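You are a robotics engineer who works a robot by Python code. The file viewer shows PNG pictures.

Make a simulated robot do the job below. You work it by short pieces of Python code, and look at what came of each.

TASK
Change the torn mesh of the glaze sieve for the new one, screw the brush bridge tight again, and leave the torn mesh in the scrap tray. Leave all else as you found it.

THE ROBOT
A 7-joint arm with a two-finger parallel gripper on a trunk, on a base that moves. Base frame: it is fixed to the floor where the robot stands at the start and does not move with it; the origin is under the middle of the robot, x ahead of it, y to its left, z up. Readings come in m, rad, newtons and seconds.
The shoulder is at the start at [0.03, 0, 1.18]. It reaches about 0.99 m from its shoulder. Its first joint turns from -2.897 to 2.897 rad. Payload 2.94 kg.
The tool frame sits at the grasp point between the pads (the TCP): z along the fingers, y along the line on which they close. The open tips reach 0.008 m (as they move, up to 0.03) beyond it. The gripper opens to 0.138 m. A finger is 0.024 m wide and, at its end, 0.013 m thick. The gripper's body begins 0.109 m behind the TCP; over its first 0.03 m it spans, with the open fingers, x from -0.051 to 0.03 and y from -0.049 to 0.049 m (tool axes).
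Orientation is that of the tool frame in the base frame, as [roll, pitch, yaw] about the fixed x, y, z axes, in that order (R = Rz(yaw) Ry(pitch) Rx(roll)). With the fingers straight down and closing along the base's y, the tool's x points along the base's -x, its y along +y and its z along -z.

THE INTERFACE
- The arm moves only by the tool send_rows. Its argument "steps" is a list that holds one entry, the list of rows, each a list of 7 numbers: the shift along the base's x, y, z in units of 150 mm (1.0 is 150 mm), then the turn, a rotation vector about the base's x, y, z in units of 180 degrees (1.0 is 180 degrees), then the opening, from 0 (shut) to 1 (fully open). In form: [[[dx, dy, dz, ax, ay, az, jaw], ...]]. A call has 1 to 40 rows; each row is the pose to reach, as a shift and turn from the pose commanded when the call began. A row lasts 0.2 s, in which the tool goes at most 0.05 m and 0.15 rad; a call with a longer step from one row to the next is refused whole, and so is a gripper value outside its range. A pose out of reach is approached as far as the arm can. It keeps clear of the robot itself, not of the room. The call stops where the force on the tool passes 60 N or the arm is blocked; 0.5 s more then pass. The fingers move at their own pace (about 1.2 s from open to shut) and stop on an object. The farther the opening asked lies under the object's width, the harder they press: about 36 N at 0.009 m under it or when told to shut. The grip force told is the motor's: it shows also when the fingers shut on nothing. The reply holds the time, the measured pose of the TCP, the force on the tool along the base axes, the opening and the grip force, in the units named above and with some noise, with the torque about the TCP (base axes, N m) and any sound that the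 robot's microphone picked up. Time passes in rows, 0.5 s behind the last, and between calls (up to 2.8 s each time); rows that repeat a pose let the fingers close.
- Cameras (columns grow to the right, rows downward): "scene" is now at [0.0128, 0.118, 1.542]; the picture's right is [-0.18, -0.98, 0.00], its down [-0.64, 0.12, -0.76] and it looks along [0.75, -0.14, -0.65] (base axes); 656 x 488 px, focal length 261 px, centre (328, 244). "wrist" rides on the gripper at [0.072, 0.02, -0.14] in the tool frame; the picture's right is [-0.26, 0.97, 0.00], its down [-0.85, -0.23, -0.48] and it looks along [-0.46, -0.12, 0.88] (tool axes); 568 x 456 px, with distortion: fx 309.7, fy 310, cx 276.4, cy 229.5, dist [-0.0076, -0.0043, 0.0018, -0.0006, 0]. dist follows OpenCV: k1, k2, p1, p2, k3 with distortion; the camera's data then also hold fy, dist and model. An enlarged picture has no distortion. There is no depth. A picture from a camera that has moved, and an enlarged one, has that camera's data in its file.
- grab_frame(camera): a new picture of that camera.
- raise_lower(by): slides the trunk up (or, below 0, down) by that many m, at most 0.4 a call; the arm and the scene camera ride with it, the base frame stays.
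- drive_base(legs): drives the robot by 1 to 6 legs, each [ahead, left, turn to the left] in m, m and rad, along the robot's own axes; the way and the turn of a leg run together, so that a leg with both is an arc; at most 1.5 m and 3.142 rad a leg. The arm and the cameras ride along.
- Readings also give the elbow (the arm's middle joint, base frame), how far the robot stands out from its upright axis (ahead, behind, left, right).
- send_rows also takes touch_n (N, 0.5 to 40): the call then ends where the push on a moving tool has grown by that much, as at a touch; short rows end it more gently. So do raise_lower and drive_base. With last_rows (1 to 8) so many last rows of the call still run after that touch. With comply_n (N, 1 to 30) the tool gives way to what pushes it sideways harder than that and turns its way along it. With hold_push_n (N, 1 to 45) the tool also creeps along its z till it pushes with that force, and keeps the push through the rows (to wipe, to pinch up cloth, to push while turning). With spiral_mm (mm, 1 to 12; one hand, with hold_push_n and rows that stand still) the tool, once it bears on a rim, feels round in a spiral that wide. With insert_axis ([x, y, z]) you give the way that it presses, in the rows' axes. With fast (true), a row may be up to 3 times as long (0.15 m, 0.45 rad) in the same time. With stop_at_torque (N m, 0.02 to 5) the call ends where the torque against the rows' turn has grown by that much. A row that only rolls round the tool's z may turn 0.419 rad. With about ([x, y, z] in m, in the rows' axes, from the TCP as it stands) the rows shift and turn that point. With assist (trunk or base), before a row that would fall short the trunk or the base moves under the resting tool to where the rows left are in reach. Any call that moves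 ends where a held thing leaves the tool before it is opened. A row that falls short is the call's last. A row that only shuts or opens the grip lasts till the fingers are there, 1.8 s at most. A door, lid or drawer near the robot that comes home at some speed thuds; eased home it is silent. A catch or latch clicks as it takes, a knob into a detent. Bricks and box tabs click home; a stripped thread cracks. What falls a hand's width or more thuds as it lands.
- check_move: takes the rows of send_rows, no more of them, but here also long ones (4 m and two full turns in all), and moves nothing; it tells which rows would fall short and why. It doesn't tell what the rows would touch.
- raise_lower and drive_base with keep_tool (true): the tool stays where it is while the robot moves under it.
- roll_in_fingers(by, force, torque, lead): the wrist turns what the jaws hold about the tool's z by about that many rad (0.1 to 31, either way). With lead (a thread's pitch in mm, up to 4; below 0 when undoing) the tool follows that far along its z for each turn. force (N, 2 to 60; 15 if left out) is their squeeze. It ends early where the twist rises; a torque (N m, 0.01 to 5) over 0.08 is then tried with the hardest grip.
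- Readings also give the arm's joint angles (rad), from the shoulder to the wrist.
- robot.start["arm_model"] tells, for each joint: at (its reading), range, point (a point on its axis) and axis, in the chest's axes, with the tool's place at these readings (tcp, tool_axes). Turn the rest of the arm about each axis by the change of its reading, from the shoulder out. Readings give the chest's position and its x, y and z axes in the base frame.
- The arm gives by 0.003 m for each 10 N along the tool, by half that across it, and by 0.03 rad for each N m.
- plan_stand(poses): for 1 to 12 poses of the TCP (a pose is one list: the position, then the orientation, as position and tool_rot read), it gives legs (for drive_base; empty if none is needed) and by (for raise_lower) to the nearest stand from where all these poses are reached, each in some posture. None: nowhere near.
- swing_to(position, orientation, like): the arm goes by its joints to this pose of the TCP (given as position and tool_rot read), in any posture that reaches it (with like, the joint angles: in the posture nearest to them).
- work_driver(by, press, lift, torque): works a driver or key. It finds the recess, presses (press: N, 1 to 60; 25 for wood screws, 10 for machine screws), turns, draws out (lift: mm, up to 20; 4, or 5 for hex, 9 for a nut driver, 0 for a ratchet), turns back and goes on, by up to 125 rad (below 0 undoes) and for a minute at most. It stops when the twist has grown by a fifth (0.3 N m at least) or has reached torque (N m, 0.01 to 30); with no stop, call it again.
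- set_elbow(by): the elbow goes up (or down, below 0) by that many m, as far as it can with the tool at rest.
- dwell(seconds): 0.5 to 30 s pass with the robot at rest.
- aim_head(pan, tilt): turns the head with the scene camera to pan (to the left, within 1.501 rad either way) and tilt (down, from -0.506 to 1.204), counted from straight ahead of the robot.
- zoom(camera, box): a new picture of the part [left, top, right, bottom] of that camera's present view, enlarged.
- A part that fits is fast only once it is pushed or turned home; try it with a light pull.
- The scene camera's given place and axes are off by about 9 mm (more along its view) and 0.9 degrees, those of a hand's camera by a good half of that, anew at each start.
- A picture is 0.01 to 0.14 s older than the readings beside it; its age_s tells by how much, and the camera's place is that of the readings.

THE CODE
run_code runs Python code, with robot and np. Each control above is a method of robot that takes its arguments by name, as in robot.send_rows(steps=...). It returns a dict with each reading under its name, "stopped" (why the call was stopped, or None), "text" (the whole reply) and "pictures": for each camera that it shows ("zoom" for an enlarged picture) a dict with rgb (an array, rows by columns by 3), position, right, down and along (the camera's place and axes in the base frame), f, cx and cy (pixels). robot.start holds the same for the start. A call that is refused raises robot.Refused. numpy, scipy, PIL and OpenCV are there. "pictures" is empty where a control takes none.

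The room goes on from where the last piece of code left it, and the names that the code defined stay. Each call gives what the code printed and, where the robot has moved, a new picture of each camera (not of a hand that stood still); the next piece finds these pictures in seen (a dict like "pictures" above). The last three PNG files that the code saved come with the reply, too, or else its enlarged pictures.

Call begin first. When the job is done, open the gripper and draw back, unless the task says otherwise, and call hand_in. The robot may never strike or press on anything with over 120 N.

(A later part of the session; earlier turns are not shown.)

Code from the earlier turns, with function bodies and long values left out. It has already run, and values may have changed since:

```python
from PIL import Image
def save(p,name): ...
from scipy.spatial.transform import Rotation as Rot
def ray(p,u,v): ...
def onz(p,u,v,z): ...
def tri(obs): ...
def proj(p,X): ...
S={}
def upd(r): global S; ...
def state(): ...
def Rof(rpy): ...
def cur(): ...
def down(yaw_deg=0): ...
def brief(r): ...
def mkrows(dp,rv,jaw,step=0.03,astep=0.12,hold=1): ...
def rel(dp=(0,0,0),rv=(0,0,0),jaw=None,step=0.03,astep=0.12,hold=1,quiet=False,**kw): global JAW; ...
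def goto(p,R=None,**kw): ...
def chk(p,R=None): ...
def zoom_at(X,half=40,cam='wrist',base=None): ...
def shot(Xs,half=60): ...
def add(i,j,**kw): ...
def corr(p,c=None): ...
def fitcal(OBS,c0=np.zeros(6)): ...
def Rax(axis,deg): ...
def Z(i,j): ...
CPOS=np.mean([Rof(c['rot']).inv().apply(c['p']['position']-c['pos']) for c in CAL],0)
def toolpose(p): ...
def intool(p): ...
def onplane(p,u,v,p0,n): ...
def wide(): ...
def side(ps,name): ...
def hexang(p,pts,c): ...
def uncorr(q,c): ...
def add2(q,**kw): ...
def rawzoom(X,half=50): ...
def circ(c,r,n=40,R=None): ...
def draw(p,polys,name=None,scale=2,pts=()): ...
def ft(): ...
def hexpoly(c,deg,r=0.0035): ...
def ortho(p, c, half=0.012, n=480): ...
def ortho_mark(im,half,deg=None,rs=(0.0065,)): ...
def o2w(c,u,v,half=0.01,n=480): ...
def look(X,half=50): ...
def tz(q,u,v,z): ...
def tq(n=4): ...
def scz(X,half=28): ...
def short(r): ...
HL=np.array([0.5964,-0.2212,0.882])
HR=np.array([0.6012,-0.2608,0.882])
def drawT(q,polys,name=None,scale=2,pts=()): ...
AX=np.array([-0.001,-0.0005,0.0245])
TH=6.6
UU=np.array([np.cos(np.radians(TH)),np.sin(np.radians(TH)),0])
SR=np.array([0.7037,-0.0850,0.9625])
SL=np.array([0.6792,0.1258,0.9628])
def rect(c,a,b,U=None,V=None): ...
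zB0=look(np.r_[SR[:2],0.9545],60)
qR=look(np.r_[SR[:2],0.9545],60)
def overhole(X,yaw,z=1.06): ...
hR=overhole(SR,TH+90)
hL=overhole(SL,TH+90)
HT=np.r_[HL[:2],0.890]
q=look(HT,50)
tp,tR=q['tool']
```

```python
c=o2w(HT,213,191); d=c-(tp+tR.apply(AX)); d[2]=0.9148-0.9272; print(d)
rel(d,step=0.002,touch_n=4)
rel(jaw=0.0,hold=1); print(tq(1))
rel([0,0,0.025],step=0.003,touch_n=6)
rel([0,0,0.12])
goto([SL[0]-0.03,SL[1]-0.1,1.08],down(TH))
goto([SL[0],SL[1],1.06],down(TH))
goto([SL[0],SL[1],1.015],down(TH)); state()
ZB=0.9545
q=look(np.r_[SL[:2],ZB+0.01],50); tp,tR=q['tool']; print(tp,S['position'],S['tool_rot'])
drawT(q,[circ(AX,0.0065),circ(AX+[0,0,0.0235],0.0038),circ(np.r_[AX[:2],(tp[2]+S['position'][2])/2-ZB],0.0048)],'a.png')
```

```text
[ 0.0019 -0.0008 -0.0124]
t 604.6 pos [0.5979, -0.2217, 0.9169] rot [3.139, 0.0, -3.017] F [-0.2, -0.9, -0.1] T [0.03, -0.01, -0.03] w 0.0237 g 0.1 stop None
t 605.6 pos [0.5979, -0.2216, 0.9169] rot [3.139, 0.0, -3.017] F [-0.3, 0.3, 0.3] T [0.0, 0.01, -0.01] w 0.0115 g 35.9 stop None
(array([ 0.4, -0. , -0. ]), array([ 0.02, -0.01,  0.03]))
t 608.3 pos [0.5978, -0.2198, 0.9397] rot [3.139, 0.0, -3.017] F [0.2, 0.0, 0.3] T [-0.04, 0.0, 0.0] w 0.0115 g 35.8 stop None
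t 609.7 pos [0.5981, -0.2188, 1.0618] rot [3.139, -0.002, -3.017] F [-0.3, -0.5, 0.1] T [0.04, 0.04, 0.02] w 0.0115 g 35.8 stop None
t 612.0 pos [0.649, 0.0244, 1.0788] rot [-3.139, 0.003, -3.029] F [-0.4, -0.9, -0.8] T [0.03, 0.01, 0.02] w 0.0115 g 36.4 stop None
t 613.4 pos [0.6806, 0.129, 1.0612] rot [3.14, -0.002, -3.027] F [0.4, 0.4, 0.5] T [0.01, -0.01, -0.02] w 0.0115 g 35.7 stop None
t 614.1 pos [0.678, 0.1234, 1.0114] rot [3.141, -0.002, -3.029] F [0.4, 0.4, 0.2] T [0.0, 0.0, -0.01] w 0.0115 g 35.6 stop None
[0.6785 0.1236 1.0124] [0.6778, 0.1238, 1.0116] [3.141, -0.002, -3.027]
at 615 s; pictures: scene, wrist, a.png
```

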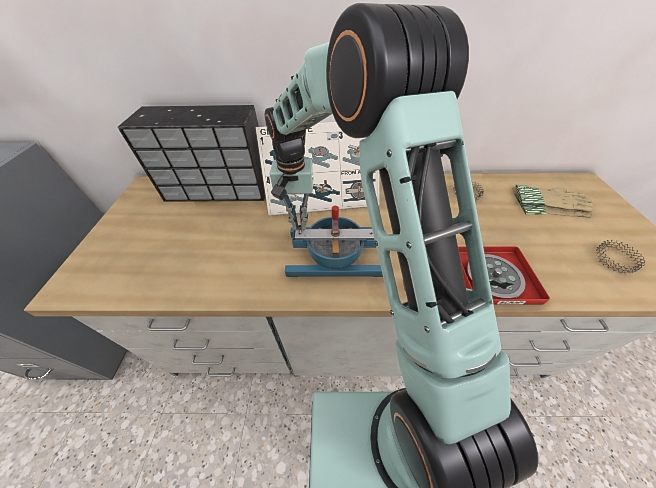

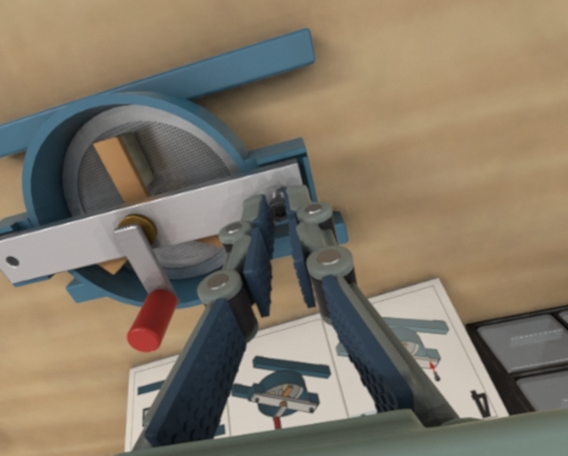

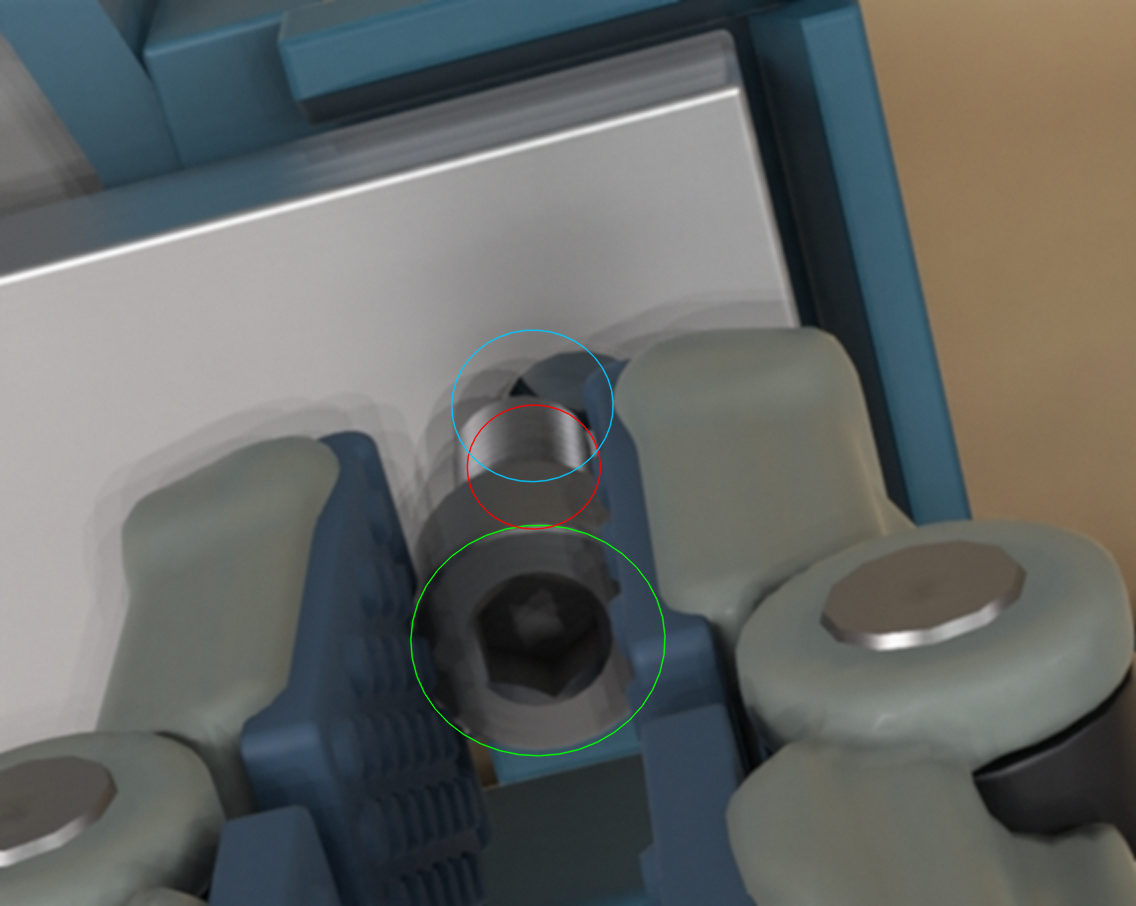

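```python
tipT=tz(q,527/2,458/2,0.048); holeT=tz(q,580/2,427/2,1.012-ZB); print(tipT,holeT)
d=tR.apply(holeT-tipT)-0.0003*UU; d[2]=-0.003; print(d)
rel(d,step=0.003); state()
q=look(np.r_[SL[:2],ZB+0.01],50); tp,tR=q['tool']; print(tp,S['position'])
drawT(q,[circ(AX,0.0065),circ(tipT,0.0038),circ(np.r_[tipT[:2],(tp[2]+S['position'][2])/2-ZB],0.0048)],'a.png')
save(scz(SL,28),'b.png')
```

```text
[-0.0004 -0.0007  0.048 ] [-0.003   0.002   0.0575]
[ 0.002   0.0029 -0.003 ]
t 615.3 pos [0.6801, 0.1268, 1.0102] rot [3.141, -0.003, -3.027] F [0.4, -0.6, 0.2] T [0.01, 0.0, 0.02] w 0.0115 g 35.7 stop None
[0.6797 0.1272 1.0088] [0.6799, 0.1266, 1.0103]
at 616 s; pictures: scene, wrist, a.png, b.png
```

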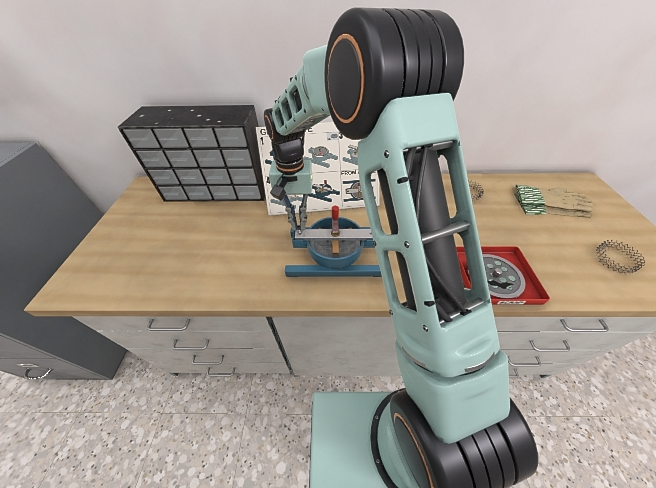

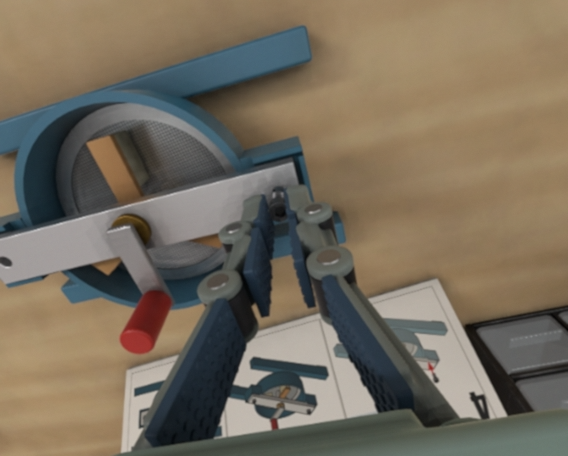

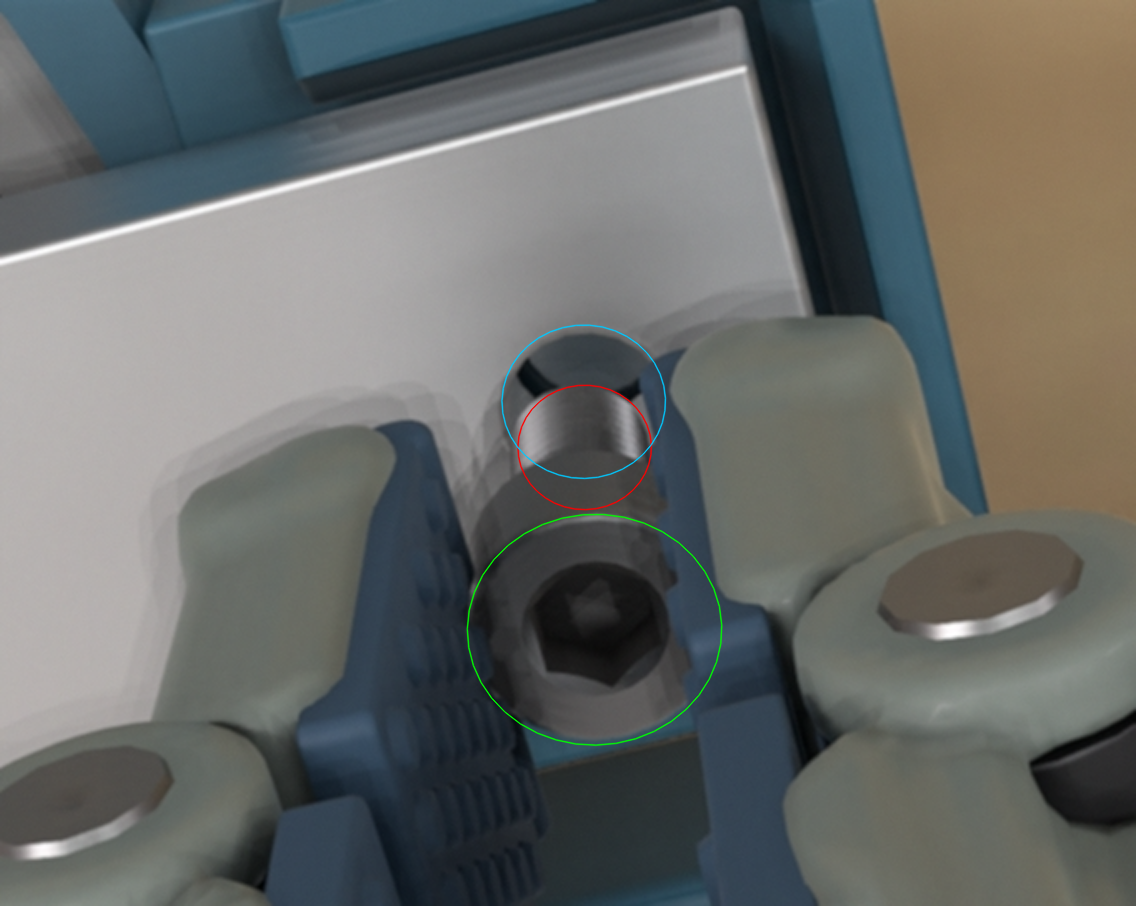

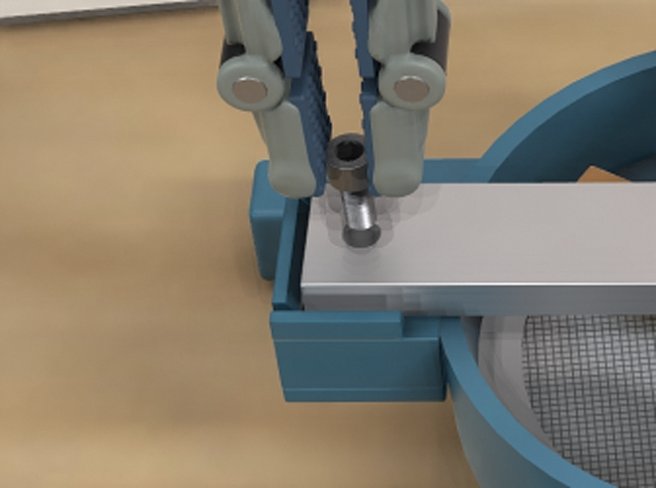

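```python
rel([0,0,-0.022],step=0.001,hold=0,touch_n=4); print(tq(2))
q=look(np.r_[SL[:2],ZB+0.01],50); print(q['tool'][0],S['position'])
side([q,scz(SL,28)],'a.png')
```

```text
t 620.0 pos [0.6807, 0.1265, 0.9938] rot [3.14, -0.002, -3.027] F [-1.1, 0.4, 0.0] T [0.09, 0.02, -0.02] w 0.0115 g 36.5 stop stopped in row 18: the force on the tool changed by as much as was asked; the commanded pose now lies on the row's line, as far along as the tool got
(array([-1.1,  1.3,  0.1]), array([ 0.08 ,  0.055, -0.01 ]))
[0.6781 0.1272 0.9951] [0.6808, 0.1266, 0.9938]
at 621 s; pictures: scene, wrist, a.png
```

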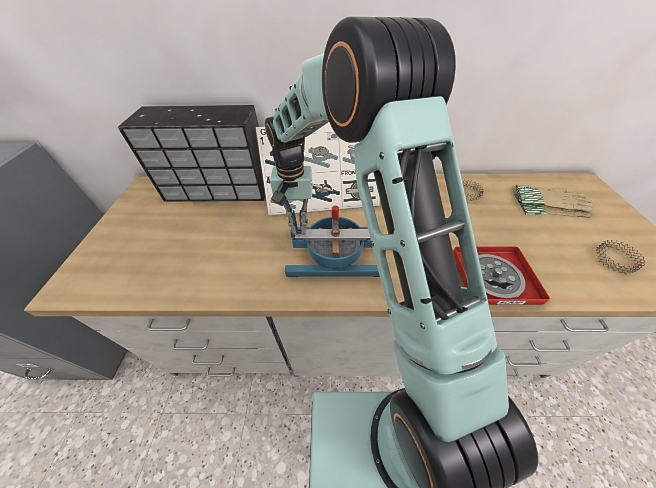

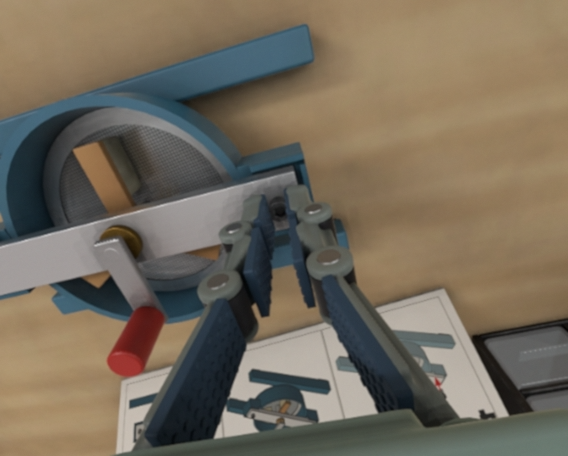

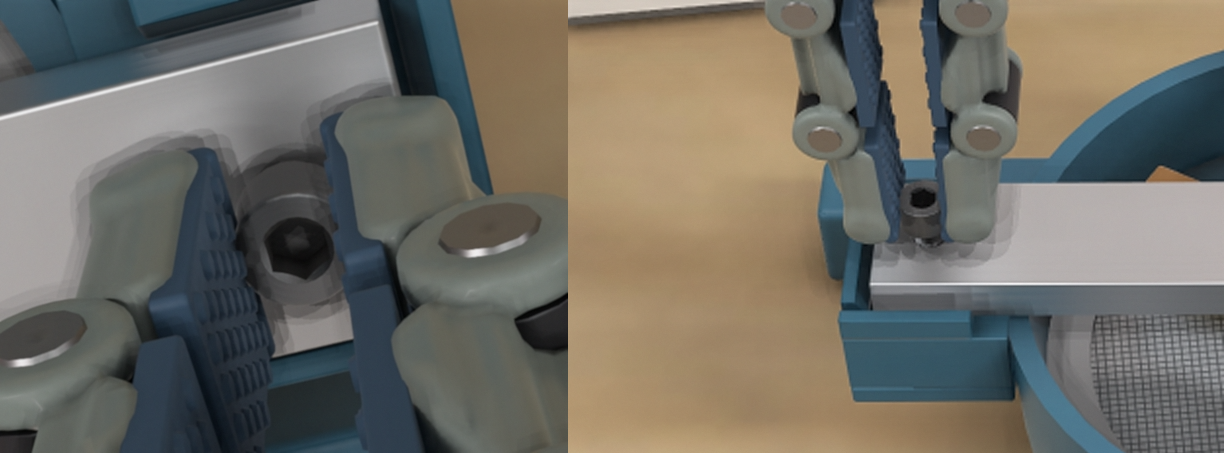

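```python
s0=scz(SL,28)
r=upd(robot.roll_in_fingers(by=9.4,force=20,lead=1.25)); short(r)
side([s0,scz(SL,28)],'a.png')
```

```text
t 653.8 pos [0.6791, 0.1268, 0.9902] rot [-3.134, 0.0, -3.007] F [-0.2, -0.6, -0.7] T [0.01, -0.02, 0.0] w 0.0187 g 0.3 stop None
['fingers rolled: 9.407', 'strokes: 5']
at 654 s; pictures: scene, wrist, a.png
```

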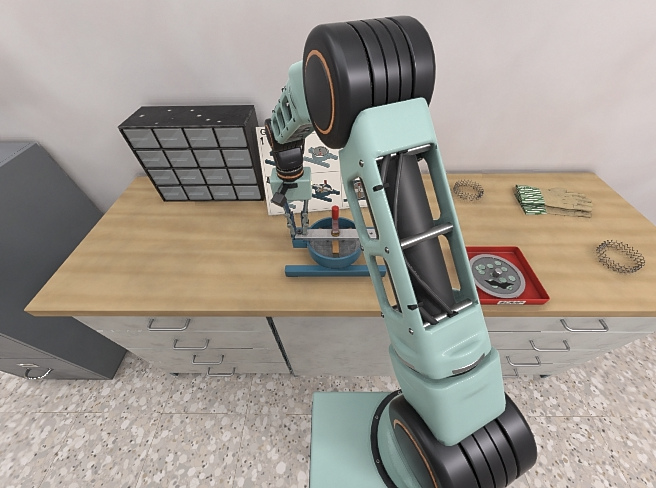

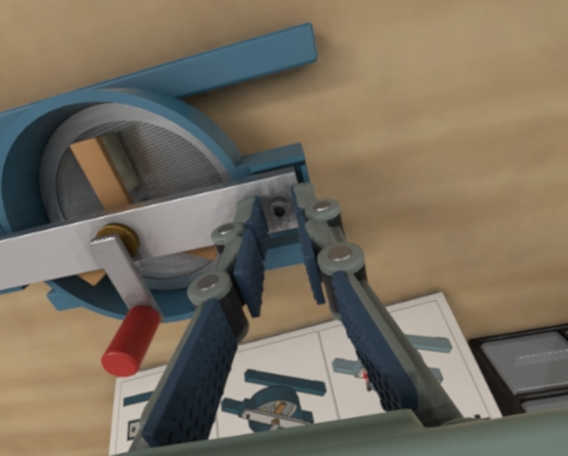

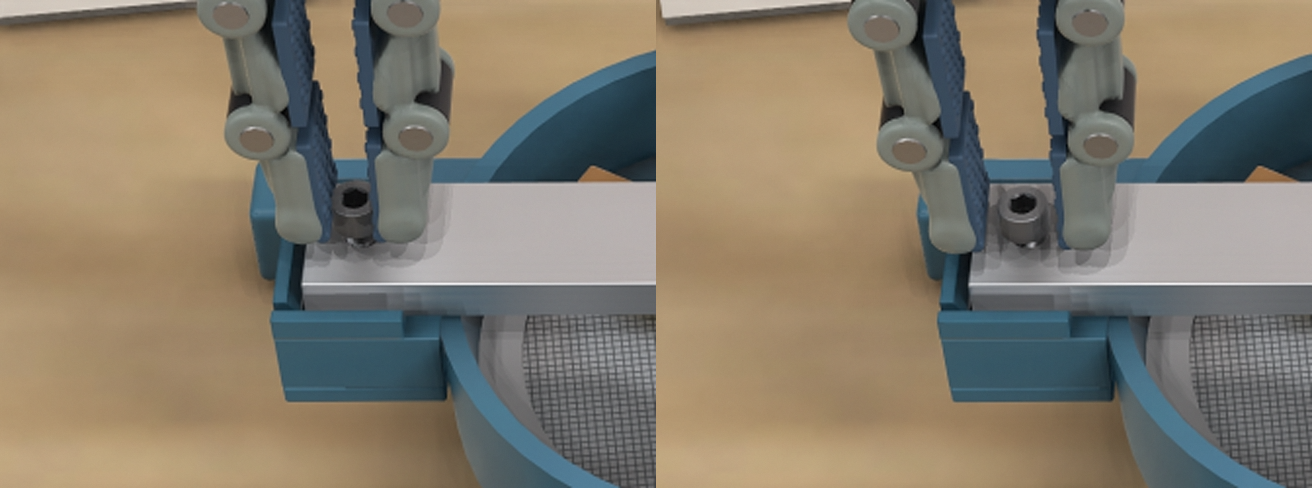

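```python
JAW=0.17
rel([0,0,0.09],step=0.02)
goto([0.62,0.0,1.08],down(7))
goto([HR[0],HR[1],1.03],down(7))
goto([HR[0],HR[1],0.93],down(7)); state()
HT=np.r_[HR[:2],0.890]
q=look(HT,50); tp,tR=q['tool']; print(tp,S['position'])
Image.fromarray(ortho_mark(ortho(q,HT,0.01),0.01)).save('a.png')
```

```text
t 655.2 pos [0.6792, 0.1259, 1.0825] rot [-3.134, 0.0, -3.007] F [0.3, 0.0, 0.7] T [0.01, -0.02, -0.01] w 0.0238 g 0.1 stop None
t 656.8 pos [0.622, 0.0008, 1.0793] rot [-3.141, 0.001, -3.016] F [-0.3, -0.2, -0.1] T [-0.02, 0.01, 0.01] w 0.0238 g 0.1 stop None
t 659.0 pos [0.6011, -0.2626, 1.0279] rot [3.14, -0.001, -3.023] F [0.0, -0.5, 0.4] T [0.01, 0.02, 0.0] w 0.0238 g 0.1 stop None
t 660.3 pos [0.6024, -0.2609, 0.933] rot [-3.141, -0.001, -3.023] F [0.4, 1.0, -1.3] T [0.01, -0.01, 0.03] w 0.0238 g 0.1 stop None
[ 0.6013 -0.2607  0.931 ] [0.6026, -0.2608, 0.9331]
at 661 s; pictures: scene, wrist, a.png
```

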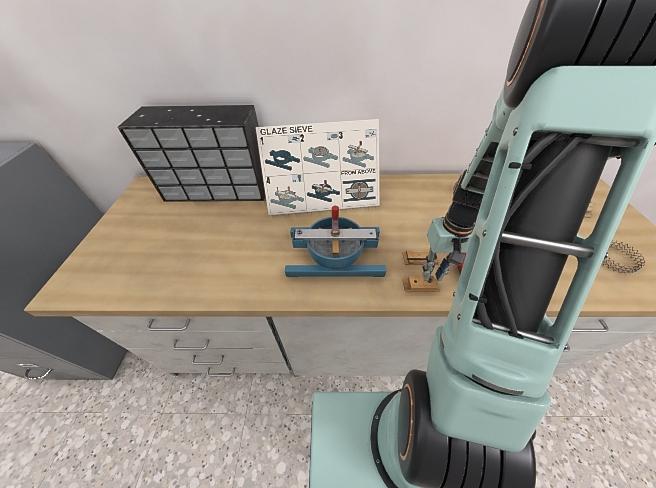

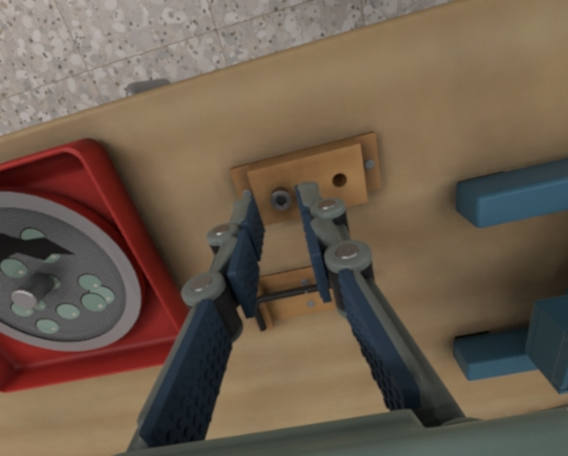

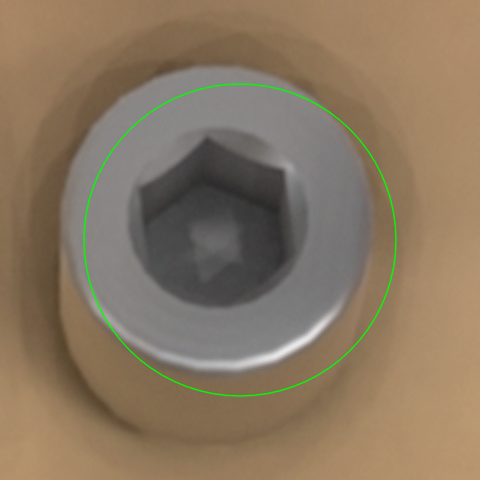

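```python
c=o2w(HT,217,217); d=c-(tp+tR.apply(AX)); d[2]=0.9148-0.932; print(d)
rel(d,step=0.002,touch_n=4)
rel(jaw=0.0,hold=1); print(tq(1))
rel([0,0,0.025],step=0.003,touch_n=6)
rel([0,0,0.11])
goto([SR[0],SR[1],1.05],down(TH))
goto([SR[0],SR[1],1.018],down(TH)); state()
q=look(np.r_[SR[:2],ZB+0.01],50); tp,tR=q['tool']; print(tp,S['position'],S['tool_rot'])
drawT(q,[circ(AX,0.0065),circ(AX+[0,0,0.0235],0.0038),circ(np.r_[AX[:2],(tp[2]+S['position'][2])/2-ZB],0.0048)],'a.png')
```

```text
[-0.0002  0.0012 -0.0172]
t 662.9 pos [0.6006, -0.2583, 0.9151] rot [-3.141, -0.001, -3.023] F [-0.8, -0.1, 0.6] T [-0.01, 0.03, -0.02] w 0.0238 g 0.1 stop None
t 663.9 pos [0.6006, -0.2586, 0.9159] rot [-3.139, 0.0, -3.023] F [0.8, -1.7, -0.9] T [-0.05, -0.03, 0.01] w 0.0118 g 35.7 stop None
(array([ 0.8, -2. ,  0.5]), array([-0.07,  0.02, -0.01]))
t 666.6 pos [0.6001, -0.2566, 0.9405] rot [-3.141, 0.0, -3.023] F [0.3, 0.2, -0.9] T [-0.01, -0.01, -0.02] w 0.0118 g 35.7 stop None
t 667.9 pos [0.6009, -0.2584, 1.0522] rot [-3.141, -0.002, -3.023] F [-0.2, 0.3, -0.6] T [0.02, 0.0, 0.02] w 0.0118 g 36.0 stop None
t 669.9 pos [0.7019, -0.0827, 1.0499] rot [-3.137, 0.003, -3.022] F [0.3, -0.2, 0.7] T [-0.01, 0.0, 0.0] w 0.0118 g 36.0 stop None
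t 670.9 pos [0.705, -0.087, 1.0173] rot [3.136, 0.0, -3.023] F [0.1, -0.3, -0.2] T [-0.02, 0.05, -0.03] w 0.0118 g 36.1 stop None
[ 0.7026 -0.0882  1.0162] [0.7041, -0.087, 1.0173] [3.136, 0.0, -3.023]
at 671 s; pictures: scene, wrist, a.png
```

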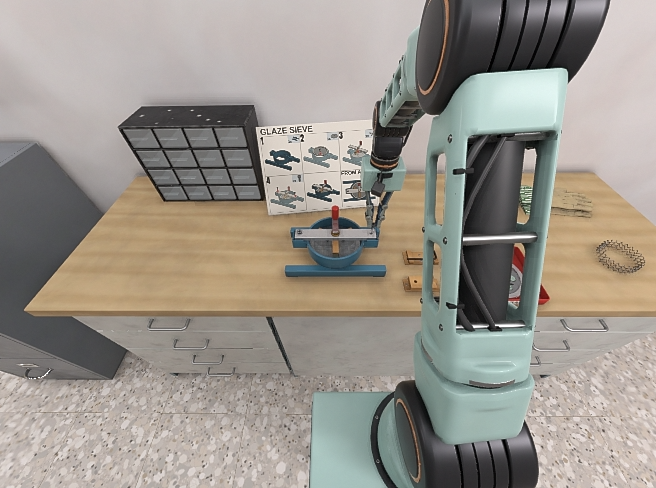

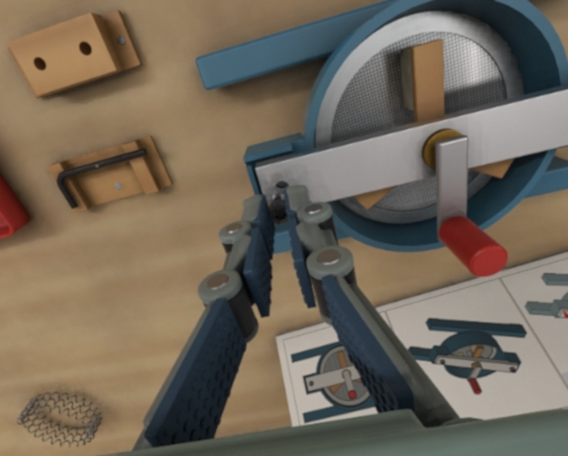

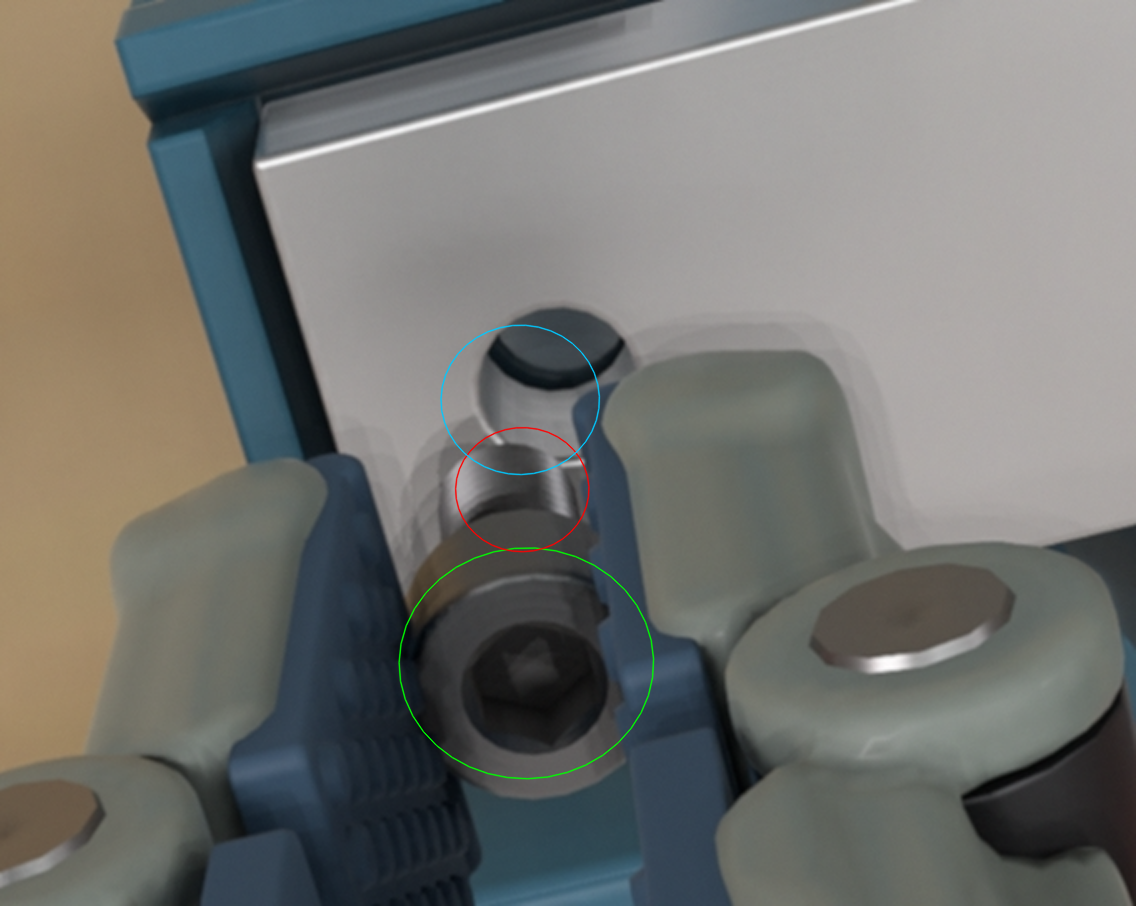

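```python
headT=tz(q,535/2,688/2,0.0245); tipT=tz(q,508/2,506/2,0.048); holeT=tz(q,557/2,384/2,1.0168-ZB); print(headT,tipT,holeT)
ax=tR.apply(tipT-headT); ax/=np.linalg.norm(ax); rv=np.cross(ax,[0,0,-1.]); print(ax,rv)
d=tR.apply(holeT-tipT)-0.0003*UU; d[2]=-0.008
tipW=tR.apply(tipT); d=d+tipW-Rot.from_rotvec(rv).apply(tipW)
rel(d,rv,step=0.003); state()
q=look(np.r_[SR[:2],ZB+0.01],50); tp,tR=q['tool']; print(tp,S['position'])
tw=tp+tR.apply(tipT)
draw(q,[circ(tp+tR.apply(headT),0.0065),circ(tw,0.0038),circ(np.r_[tw[:2],ZB+(tp[2]-S['position'][2])/2],0.0048)],'a.png')
save(scz(SR,28),'b.png')
```

```text
[-0.0024 -0.0004  0.0245] [-0.0018 -0.0015  0.048 ] [-0.0006  0.002   0.0623]
[-0.0194 -0.0437 -0.9989] [ 0.0437 -0.0194  0.    ]
t 672.2 pos [0.7, -0.0865, 1.0081] rot [3.096, 0.022, -3.026] F [0.8, -0.1, -0.6] T [0.0, -0.01, 0.0] w 0.0118 g 35.8 stop None
[ 0.701  -0.0856  1.0081] [0.6998, -0.0864, 1.0084]
at 673 s; pictures: scene, wrist, a.png, b.png
```

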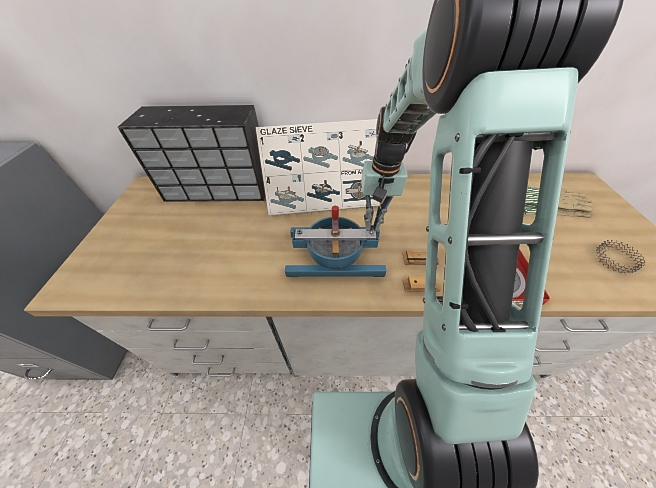

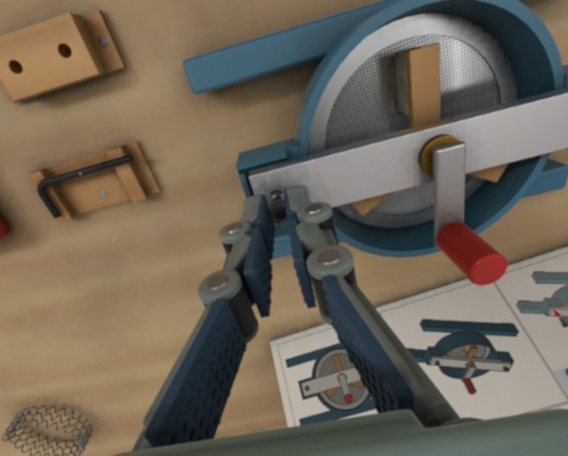

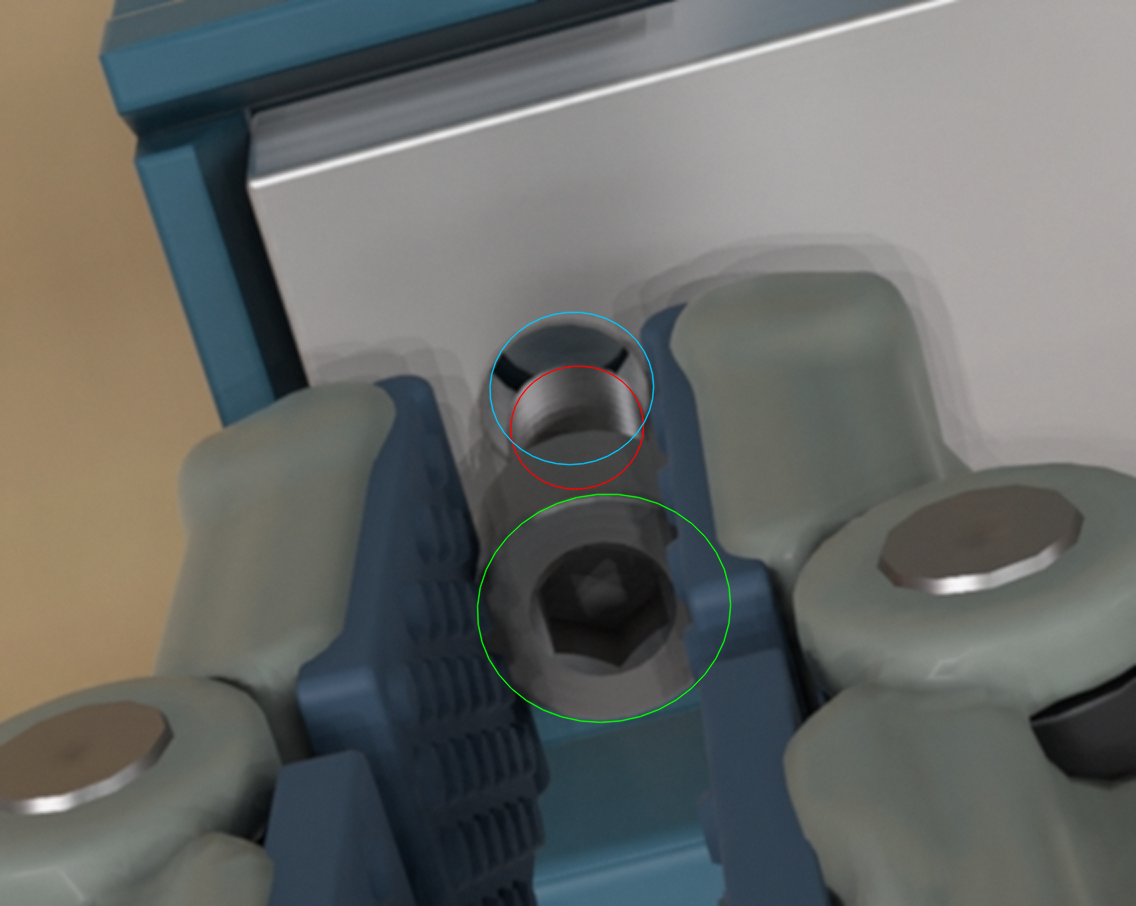

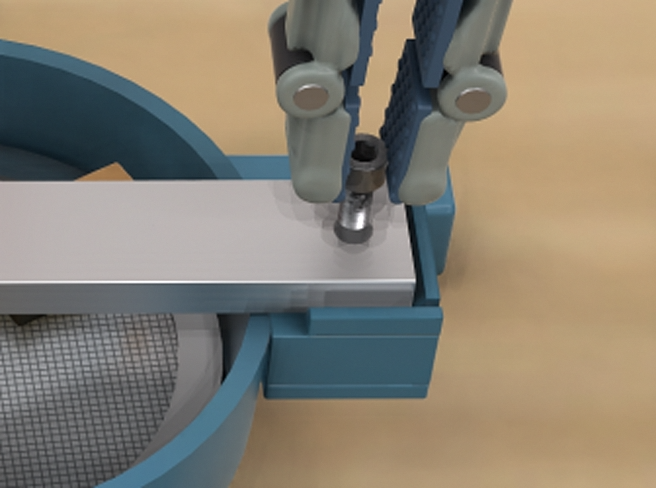

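```python
rel([0.0003,0,-0.021],step=0.001,hold=0,touch_n=4); print(tq(2))
assert S['position'][2]<0.997
rel(jaw=0.17,hold=1)
p0,R0=cur(); rv=(down(TH)*R0.inv()).as_rotvec(); hw=R0.apply(headT)
rel(hw-down(TH).apply(AX)+[0,0,0.0],rv); state()
HT=np.r_[SR[:2],SR[2]+0.0062]
q=look(HT,50); tp,tR=q['tool']; print(tp,S['position'],S['tool_rot'])
Image.fromarray(ortho_mark(ortho(q,HT,0.01),0.01)).save('a.png'); save(scz(SR,28),'b.png')
```

```text
t 676.4 pos [0.7017, -0.085, 0.9942] rot [3.098, 0.02, -3.025] F [-0.3, 0.1, 0.1] T [-0.04, 0.03, 0.01] w 0.0118 g 35.5 stop stopped in row 16: the force on the tool changed by as much as was asked; the commanded pose now lies on the row's line, as far along as the tool got
(array([-0. , -0.2,  0. ]), array([-0.04 ,  0.025,  0.015]))
t 678.2 pos [0.702, -0.0849, 0.9942] rot [3.098, 0.02, -3.025] F [0.1, -0.1, -0.1] T [0.01, 0.02, 0.0] w 0.0237 g 0.0 stop None
t 679.0 pos [0.7044, -0.0835, 0.9929] rot [-3.141, 0.003, -3.032] F [-0.1, -0.3, -0.2] T [-0.02, 0.01, -0.02] w 0.0237 g 0.0 stop None
[ 0.703  -0.085   0.9941] [0.7045, -0.0832, 0.993] [-3.141, 0.003, -3.032]
at 679 s; pictures: scene, wrist, a.png, b.png
```

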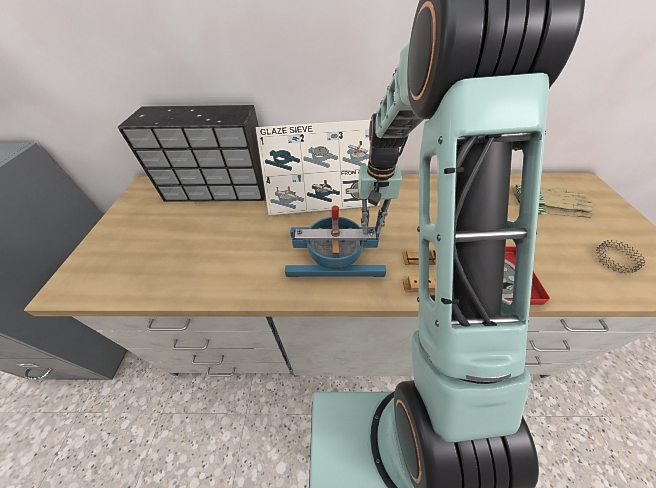

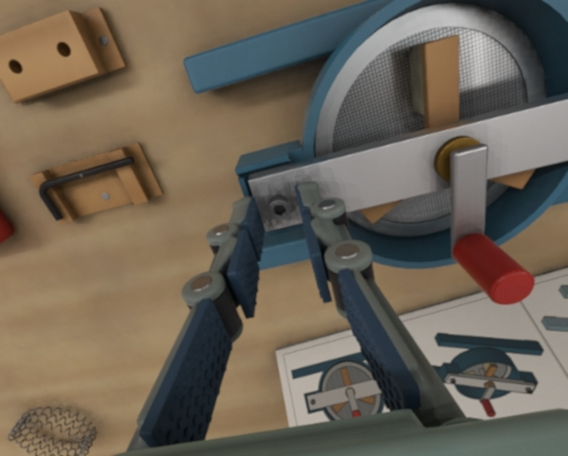

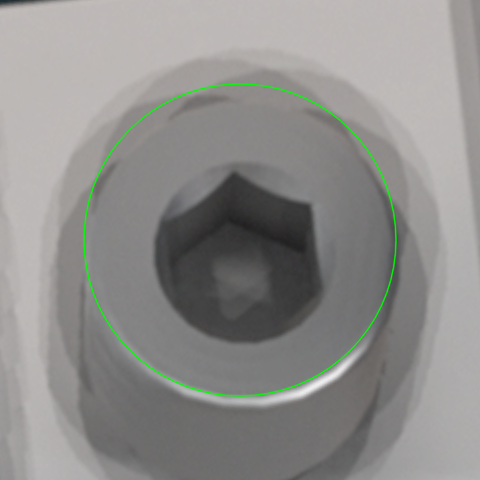

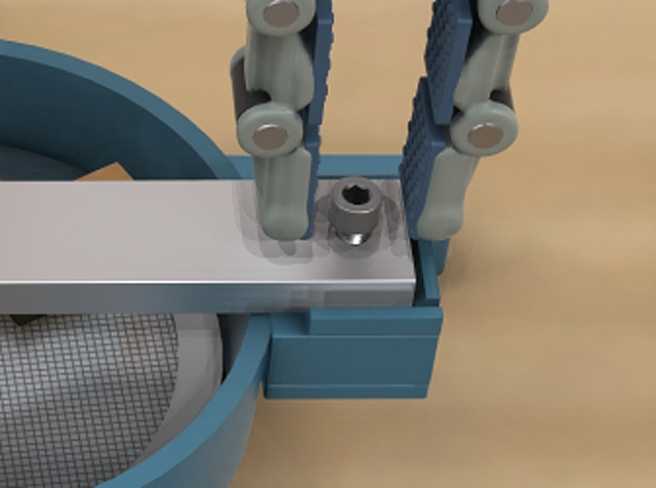

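```python
c=o2w(HT,244,252); d=c-(tp+tR.apply(AX)); d[2]=0; print(d)
rel(d)
s0=scz(SR,28)
r=upd(robot.roll_in_fingers(by=15,force=20,lead=1.25)); short(r)
side([s0,scz(SR,28)],'a.png')
```

```text
[-0.001   0.0001  0.    ]
t 679.9 pos [0.7031, -0.0828, 0.9939] rot [-3.141, 0.003, -3.032] F [0.2, 0.0, -0.3] T [0.02, 0.01, -0.02] w 0.0237 g 0.1 stop None
t 723.7 pos [0.7034, -0.0833, 0.9908] rot [3.132, -0.005, 0.813] F [0.7, 0.3, 0.2] T [-0.03, 0.0, -0.01] w 0.0189 g 0.0 stop None
['fingers rolled: 14.992', 'strokes: 6']
at 724 s; pictures: scene, wrist, a.png
```

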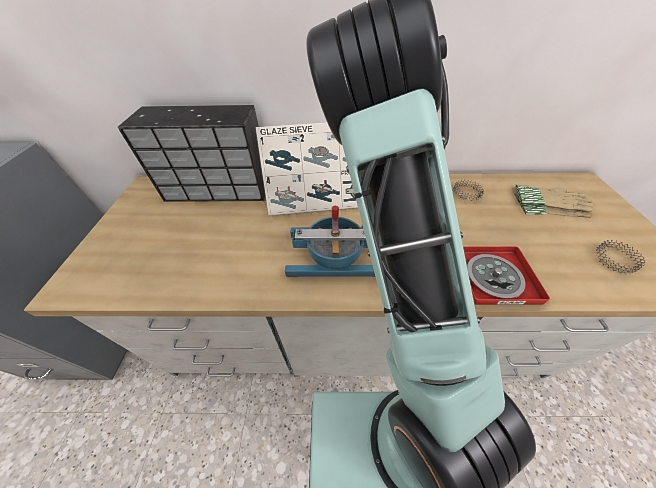

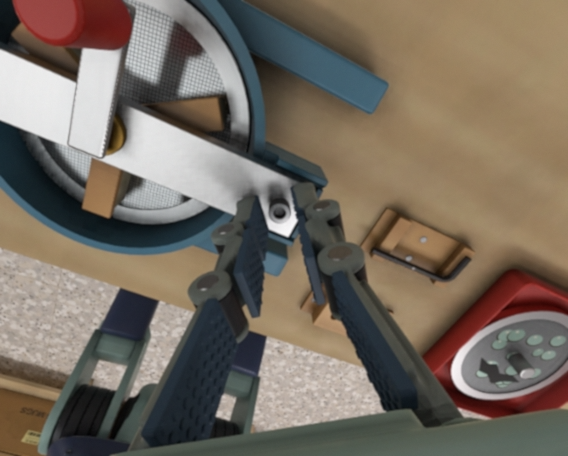

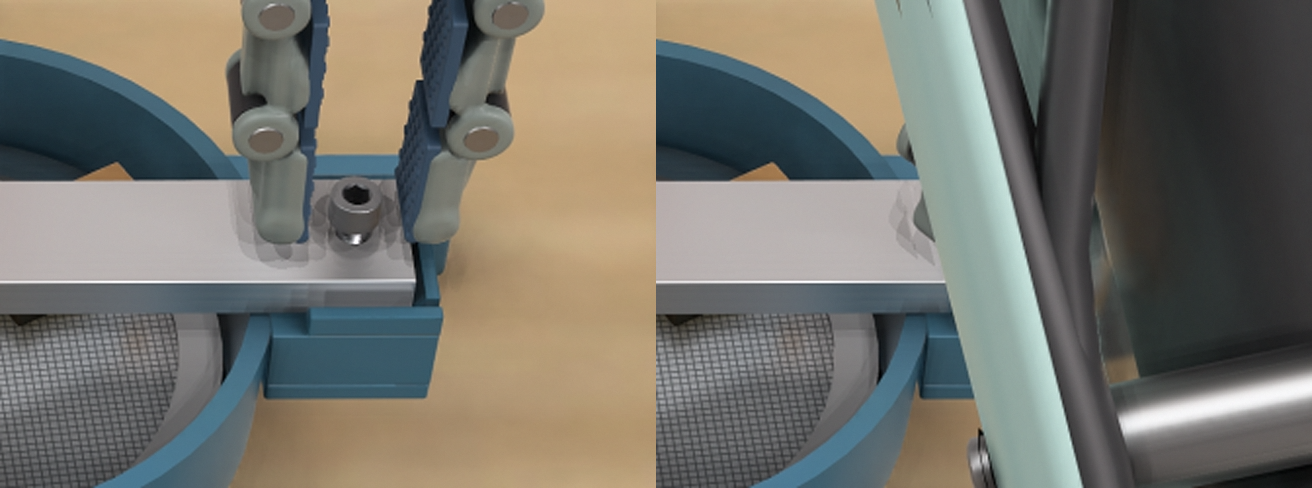

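```python
r=upd(robot.roll_in_fingers(by=18,force=20,lead=1.25)); short(r)
q=look(SR,50); save(q,'a.png')
```

```text
t 780.1 pos [0.7021, -0.0836, 0.9883] rot [3.13, 0.002, 1.485] F [-0.3, 0.0, -0.8] T [-0.01, -0.01, 0.01] w 0.0186 g 0.1 stop it turns too hard, or the strokes slip, at about 0.25 N m
['fingers rolled: 13.736', 'strokes: 7', 'stopped: it turns too hard, or the strokes slip, at about 0.25 N m']
at 780 s; pictures: scene, wrist, a.png
```

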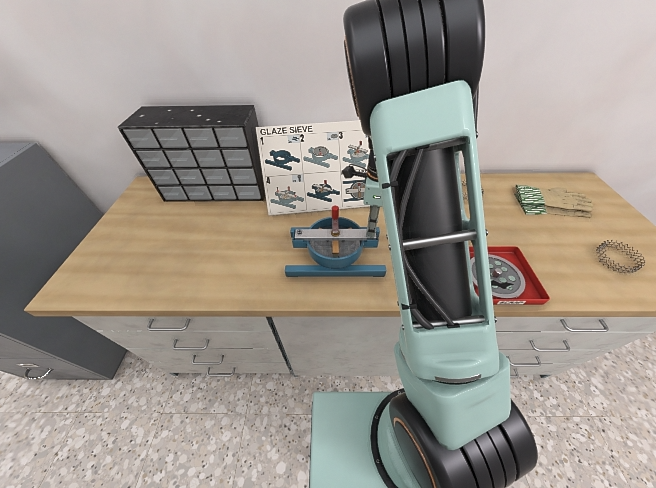

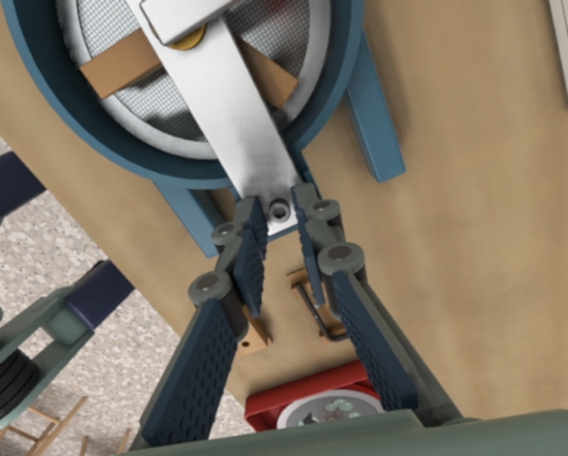

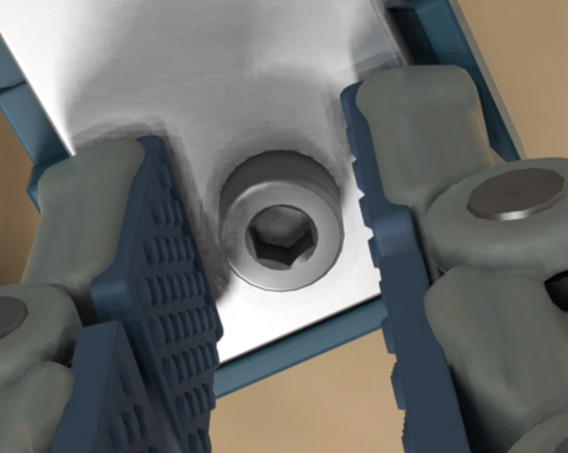

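```python
JAW=0.17
rel([0,0,0.012],step=0.005)
goto(np.array(S['position']),down(TH)); state()
qr=look(SR,50); print(S['joint angles'])
rel([0,0,0.08],step=0.02)
goto([SL[0],SL[1],1.08],down(TH))
goto([SL[0],SL[1],1.002],down(TH)); state()
HT=np.r_[SL[:2],SL[2]+0.004]
q=look(HT,50); tp,tR=q['tool']; print(tp,S['position'],S['tool_rot'])
Image.fromarray(np.hstack([ortho_mark(ortho(qr,SR,0.01),0.01,7),ortho_mark(ortho(q,HT,0.01),0.01)])).save('a.png')
```

```text
t 781.1 pos [0.7023, -0.0843, 0.9985] rot [3.13, 0.002, 1.485] F [0.3, 0.0, -0.2] T [-0.05, 0.01, -0.02] w 0.0239 g 0.0 stop None
t 784.6 pos [0.7021, -0.0829, 0.9998] rot [3.14, -0.002, -3.022] F [-0.5, 0.9, -0.9] T [-0.01, -0.03, 0.02] w 0.0239 g 0.1 stop None
[-0.086, 0.522, -0.073, 1.738, 0.051, 0.887, -0.009]
t 786.3 pos [0.7038, -0.0823, 1.0807] rot [3.138, -0.004, -3.026] F [-0.1, 0.0, -0.5] T [-0.01, 0.0, 0.0] w 0.0239 g 0.0 stop None
t 788.3 pos [0.68, 0.1243, 1.0788] rot [-3.135, 0.0, -3.026] F [-0.3, -0.1, 0.7] T [-0.02, 0.0, -0.02] w 0.0239 g 0.0 stop None
t 789.6 pos [0.6777, 0.1254, 1.0021] rot [3.138, 0.001, -3.027] F [0.5, -0.4, -0.4] T [0.04, -0.03, -0.04] w 0.0239 g 0.0 stop None
[0.6768 0.1257 1.003 ] [0.6775, 0.1254, 1.0023] [3.136, 0.001, -3.027]
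at 790 s; pictures: scene, wrist, a.png
```

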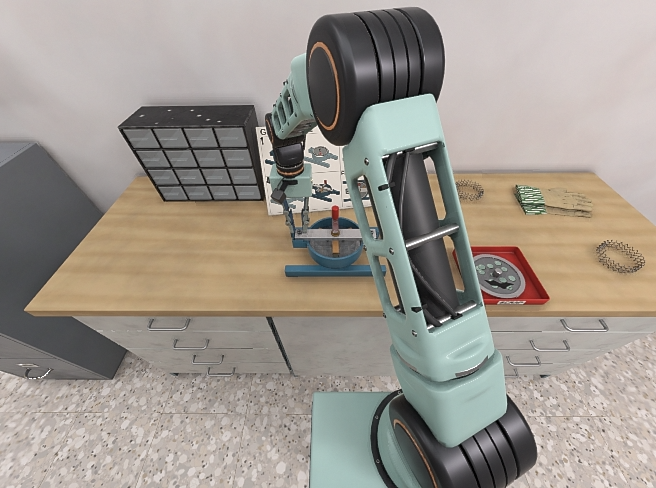

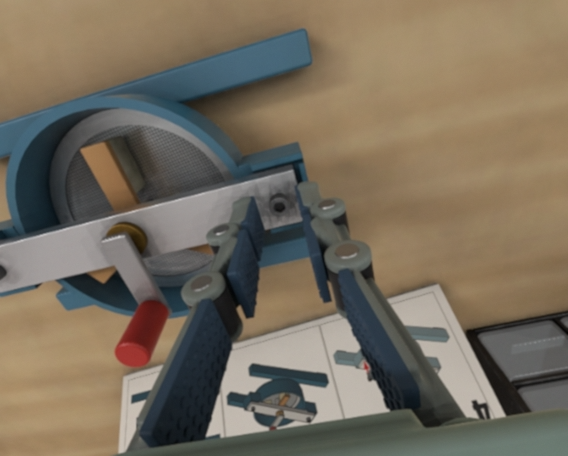

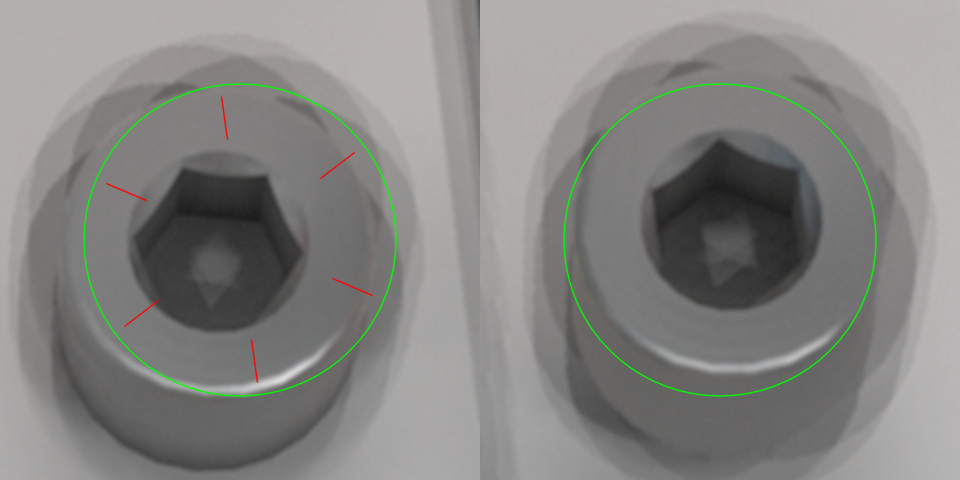

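```python
c=o2w(HT,251,220); d=c-(tp+tR.apply(AX)); d[2]=0.9915-1.0026; print(d)
rel(d,step=0.002,touch_n=4)
r=upd(robot.roll_in_fingers(by=16,force=20,lead=1.25)); short(r)
if not r['stopped']:
    r=upd(robot.roll_in_fingers(by=10,force=20,lead=1.25)); short(r)
q=look(SL,50); save(q,'a.png')
```

```text
[ 0.0021 -0.0001 -0.0111]
t 791.6 pos [0.6801, 0.1264, 0.9891] rot [3.136, 0.001, -3.027] F [0.3, -0.6, 1.2] T [0.03, 0.01, -0.02] w 0.0239 g 0.1 stop None
t 844.1 pos [0.6791, 0.1271, 0.9892] rot [-3.14, 0.003, 2.956] F [-0.1, 0.4, -0.4] T [-0.01, 0.01, 0.03] w 0.0183 g 0.2 stop None
['fingers rolled: 16.005', 'strokes: 7']
t 872.7 pos [0.6792, 0.127, 0.9875] rot [-3.14, 0.003, -1.555] F [-0.5, 0.5, -0.1] T [0.03, 0.02, -0.04] w 0.0187 g 0.0 stop it turns too hard, or the strokes slip, at about 0.26 N m
['fingers rolled: 3.229', 'strokes: 5', 'stopped: it turns too hard, or the strokes slip, at about 0.26 N m']
at 873 s; pictures: scene, wrist, a.png
```

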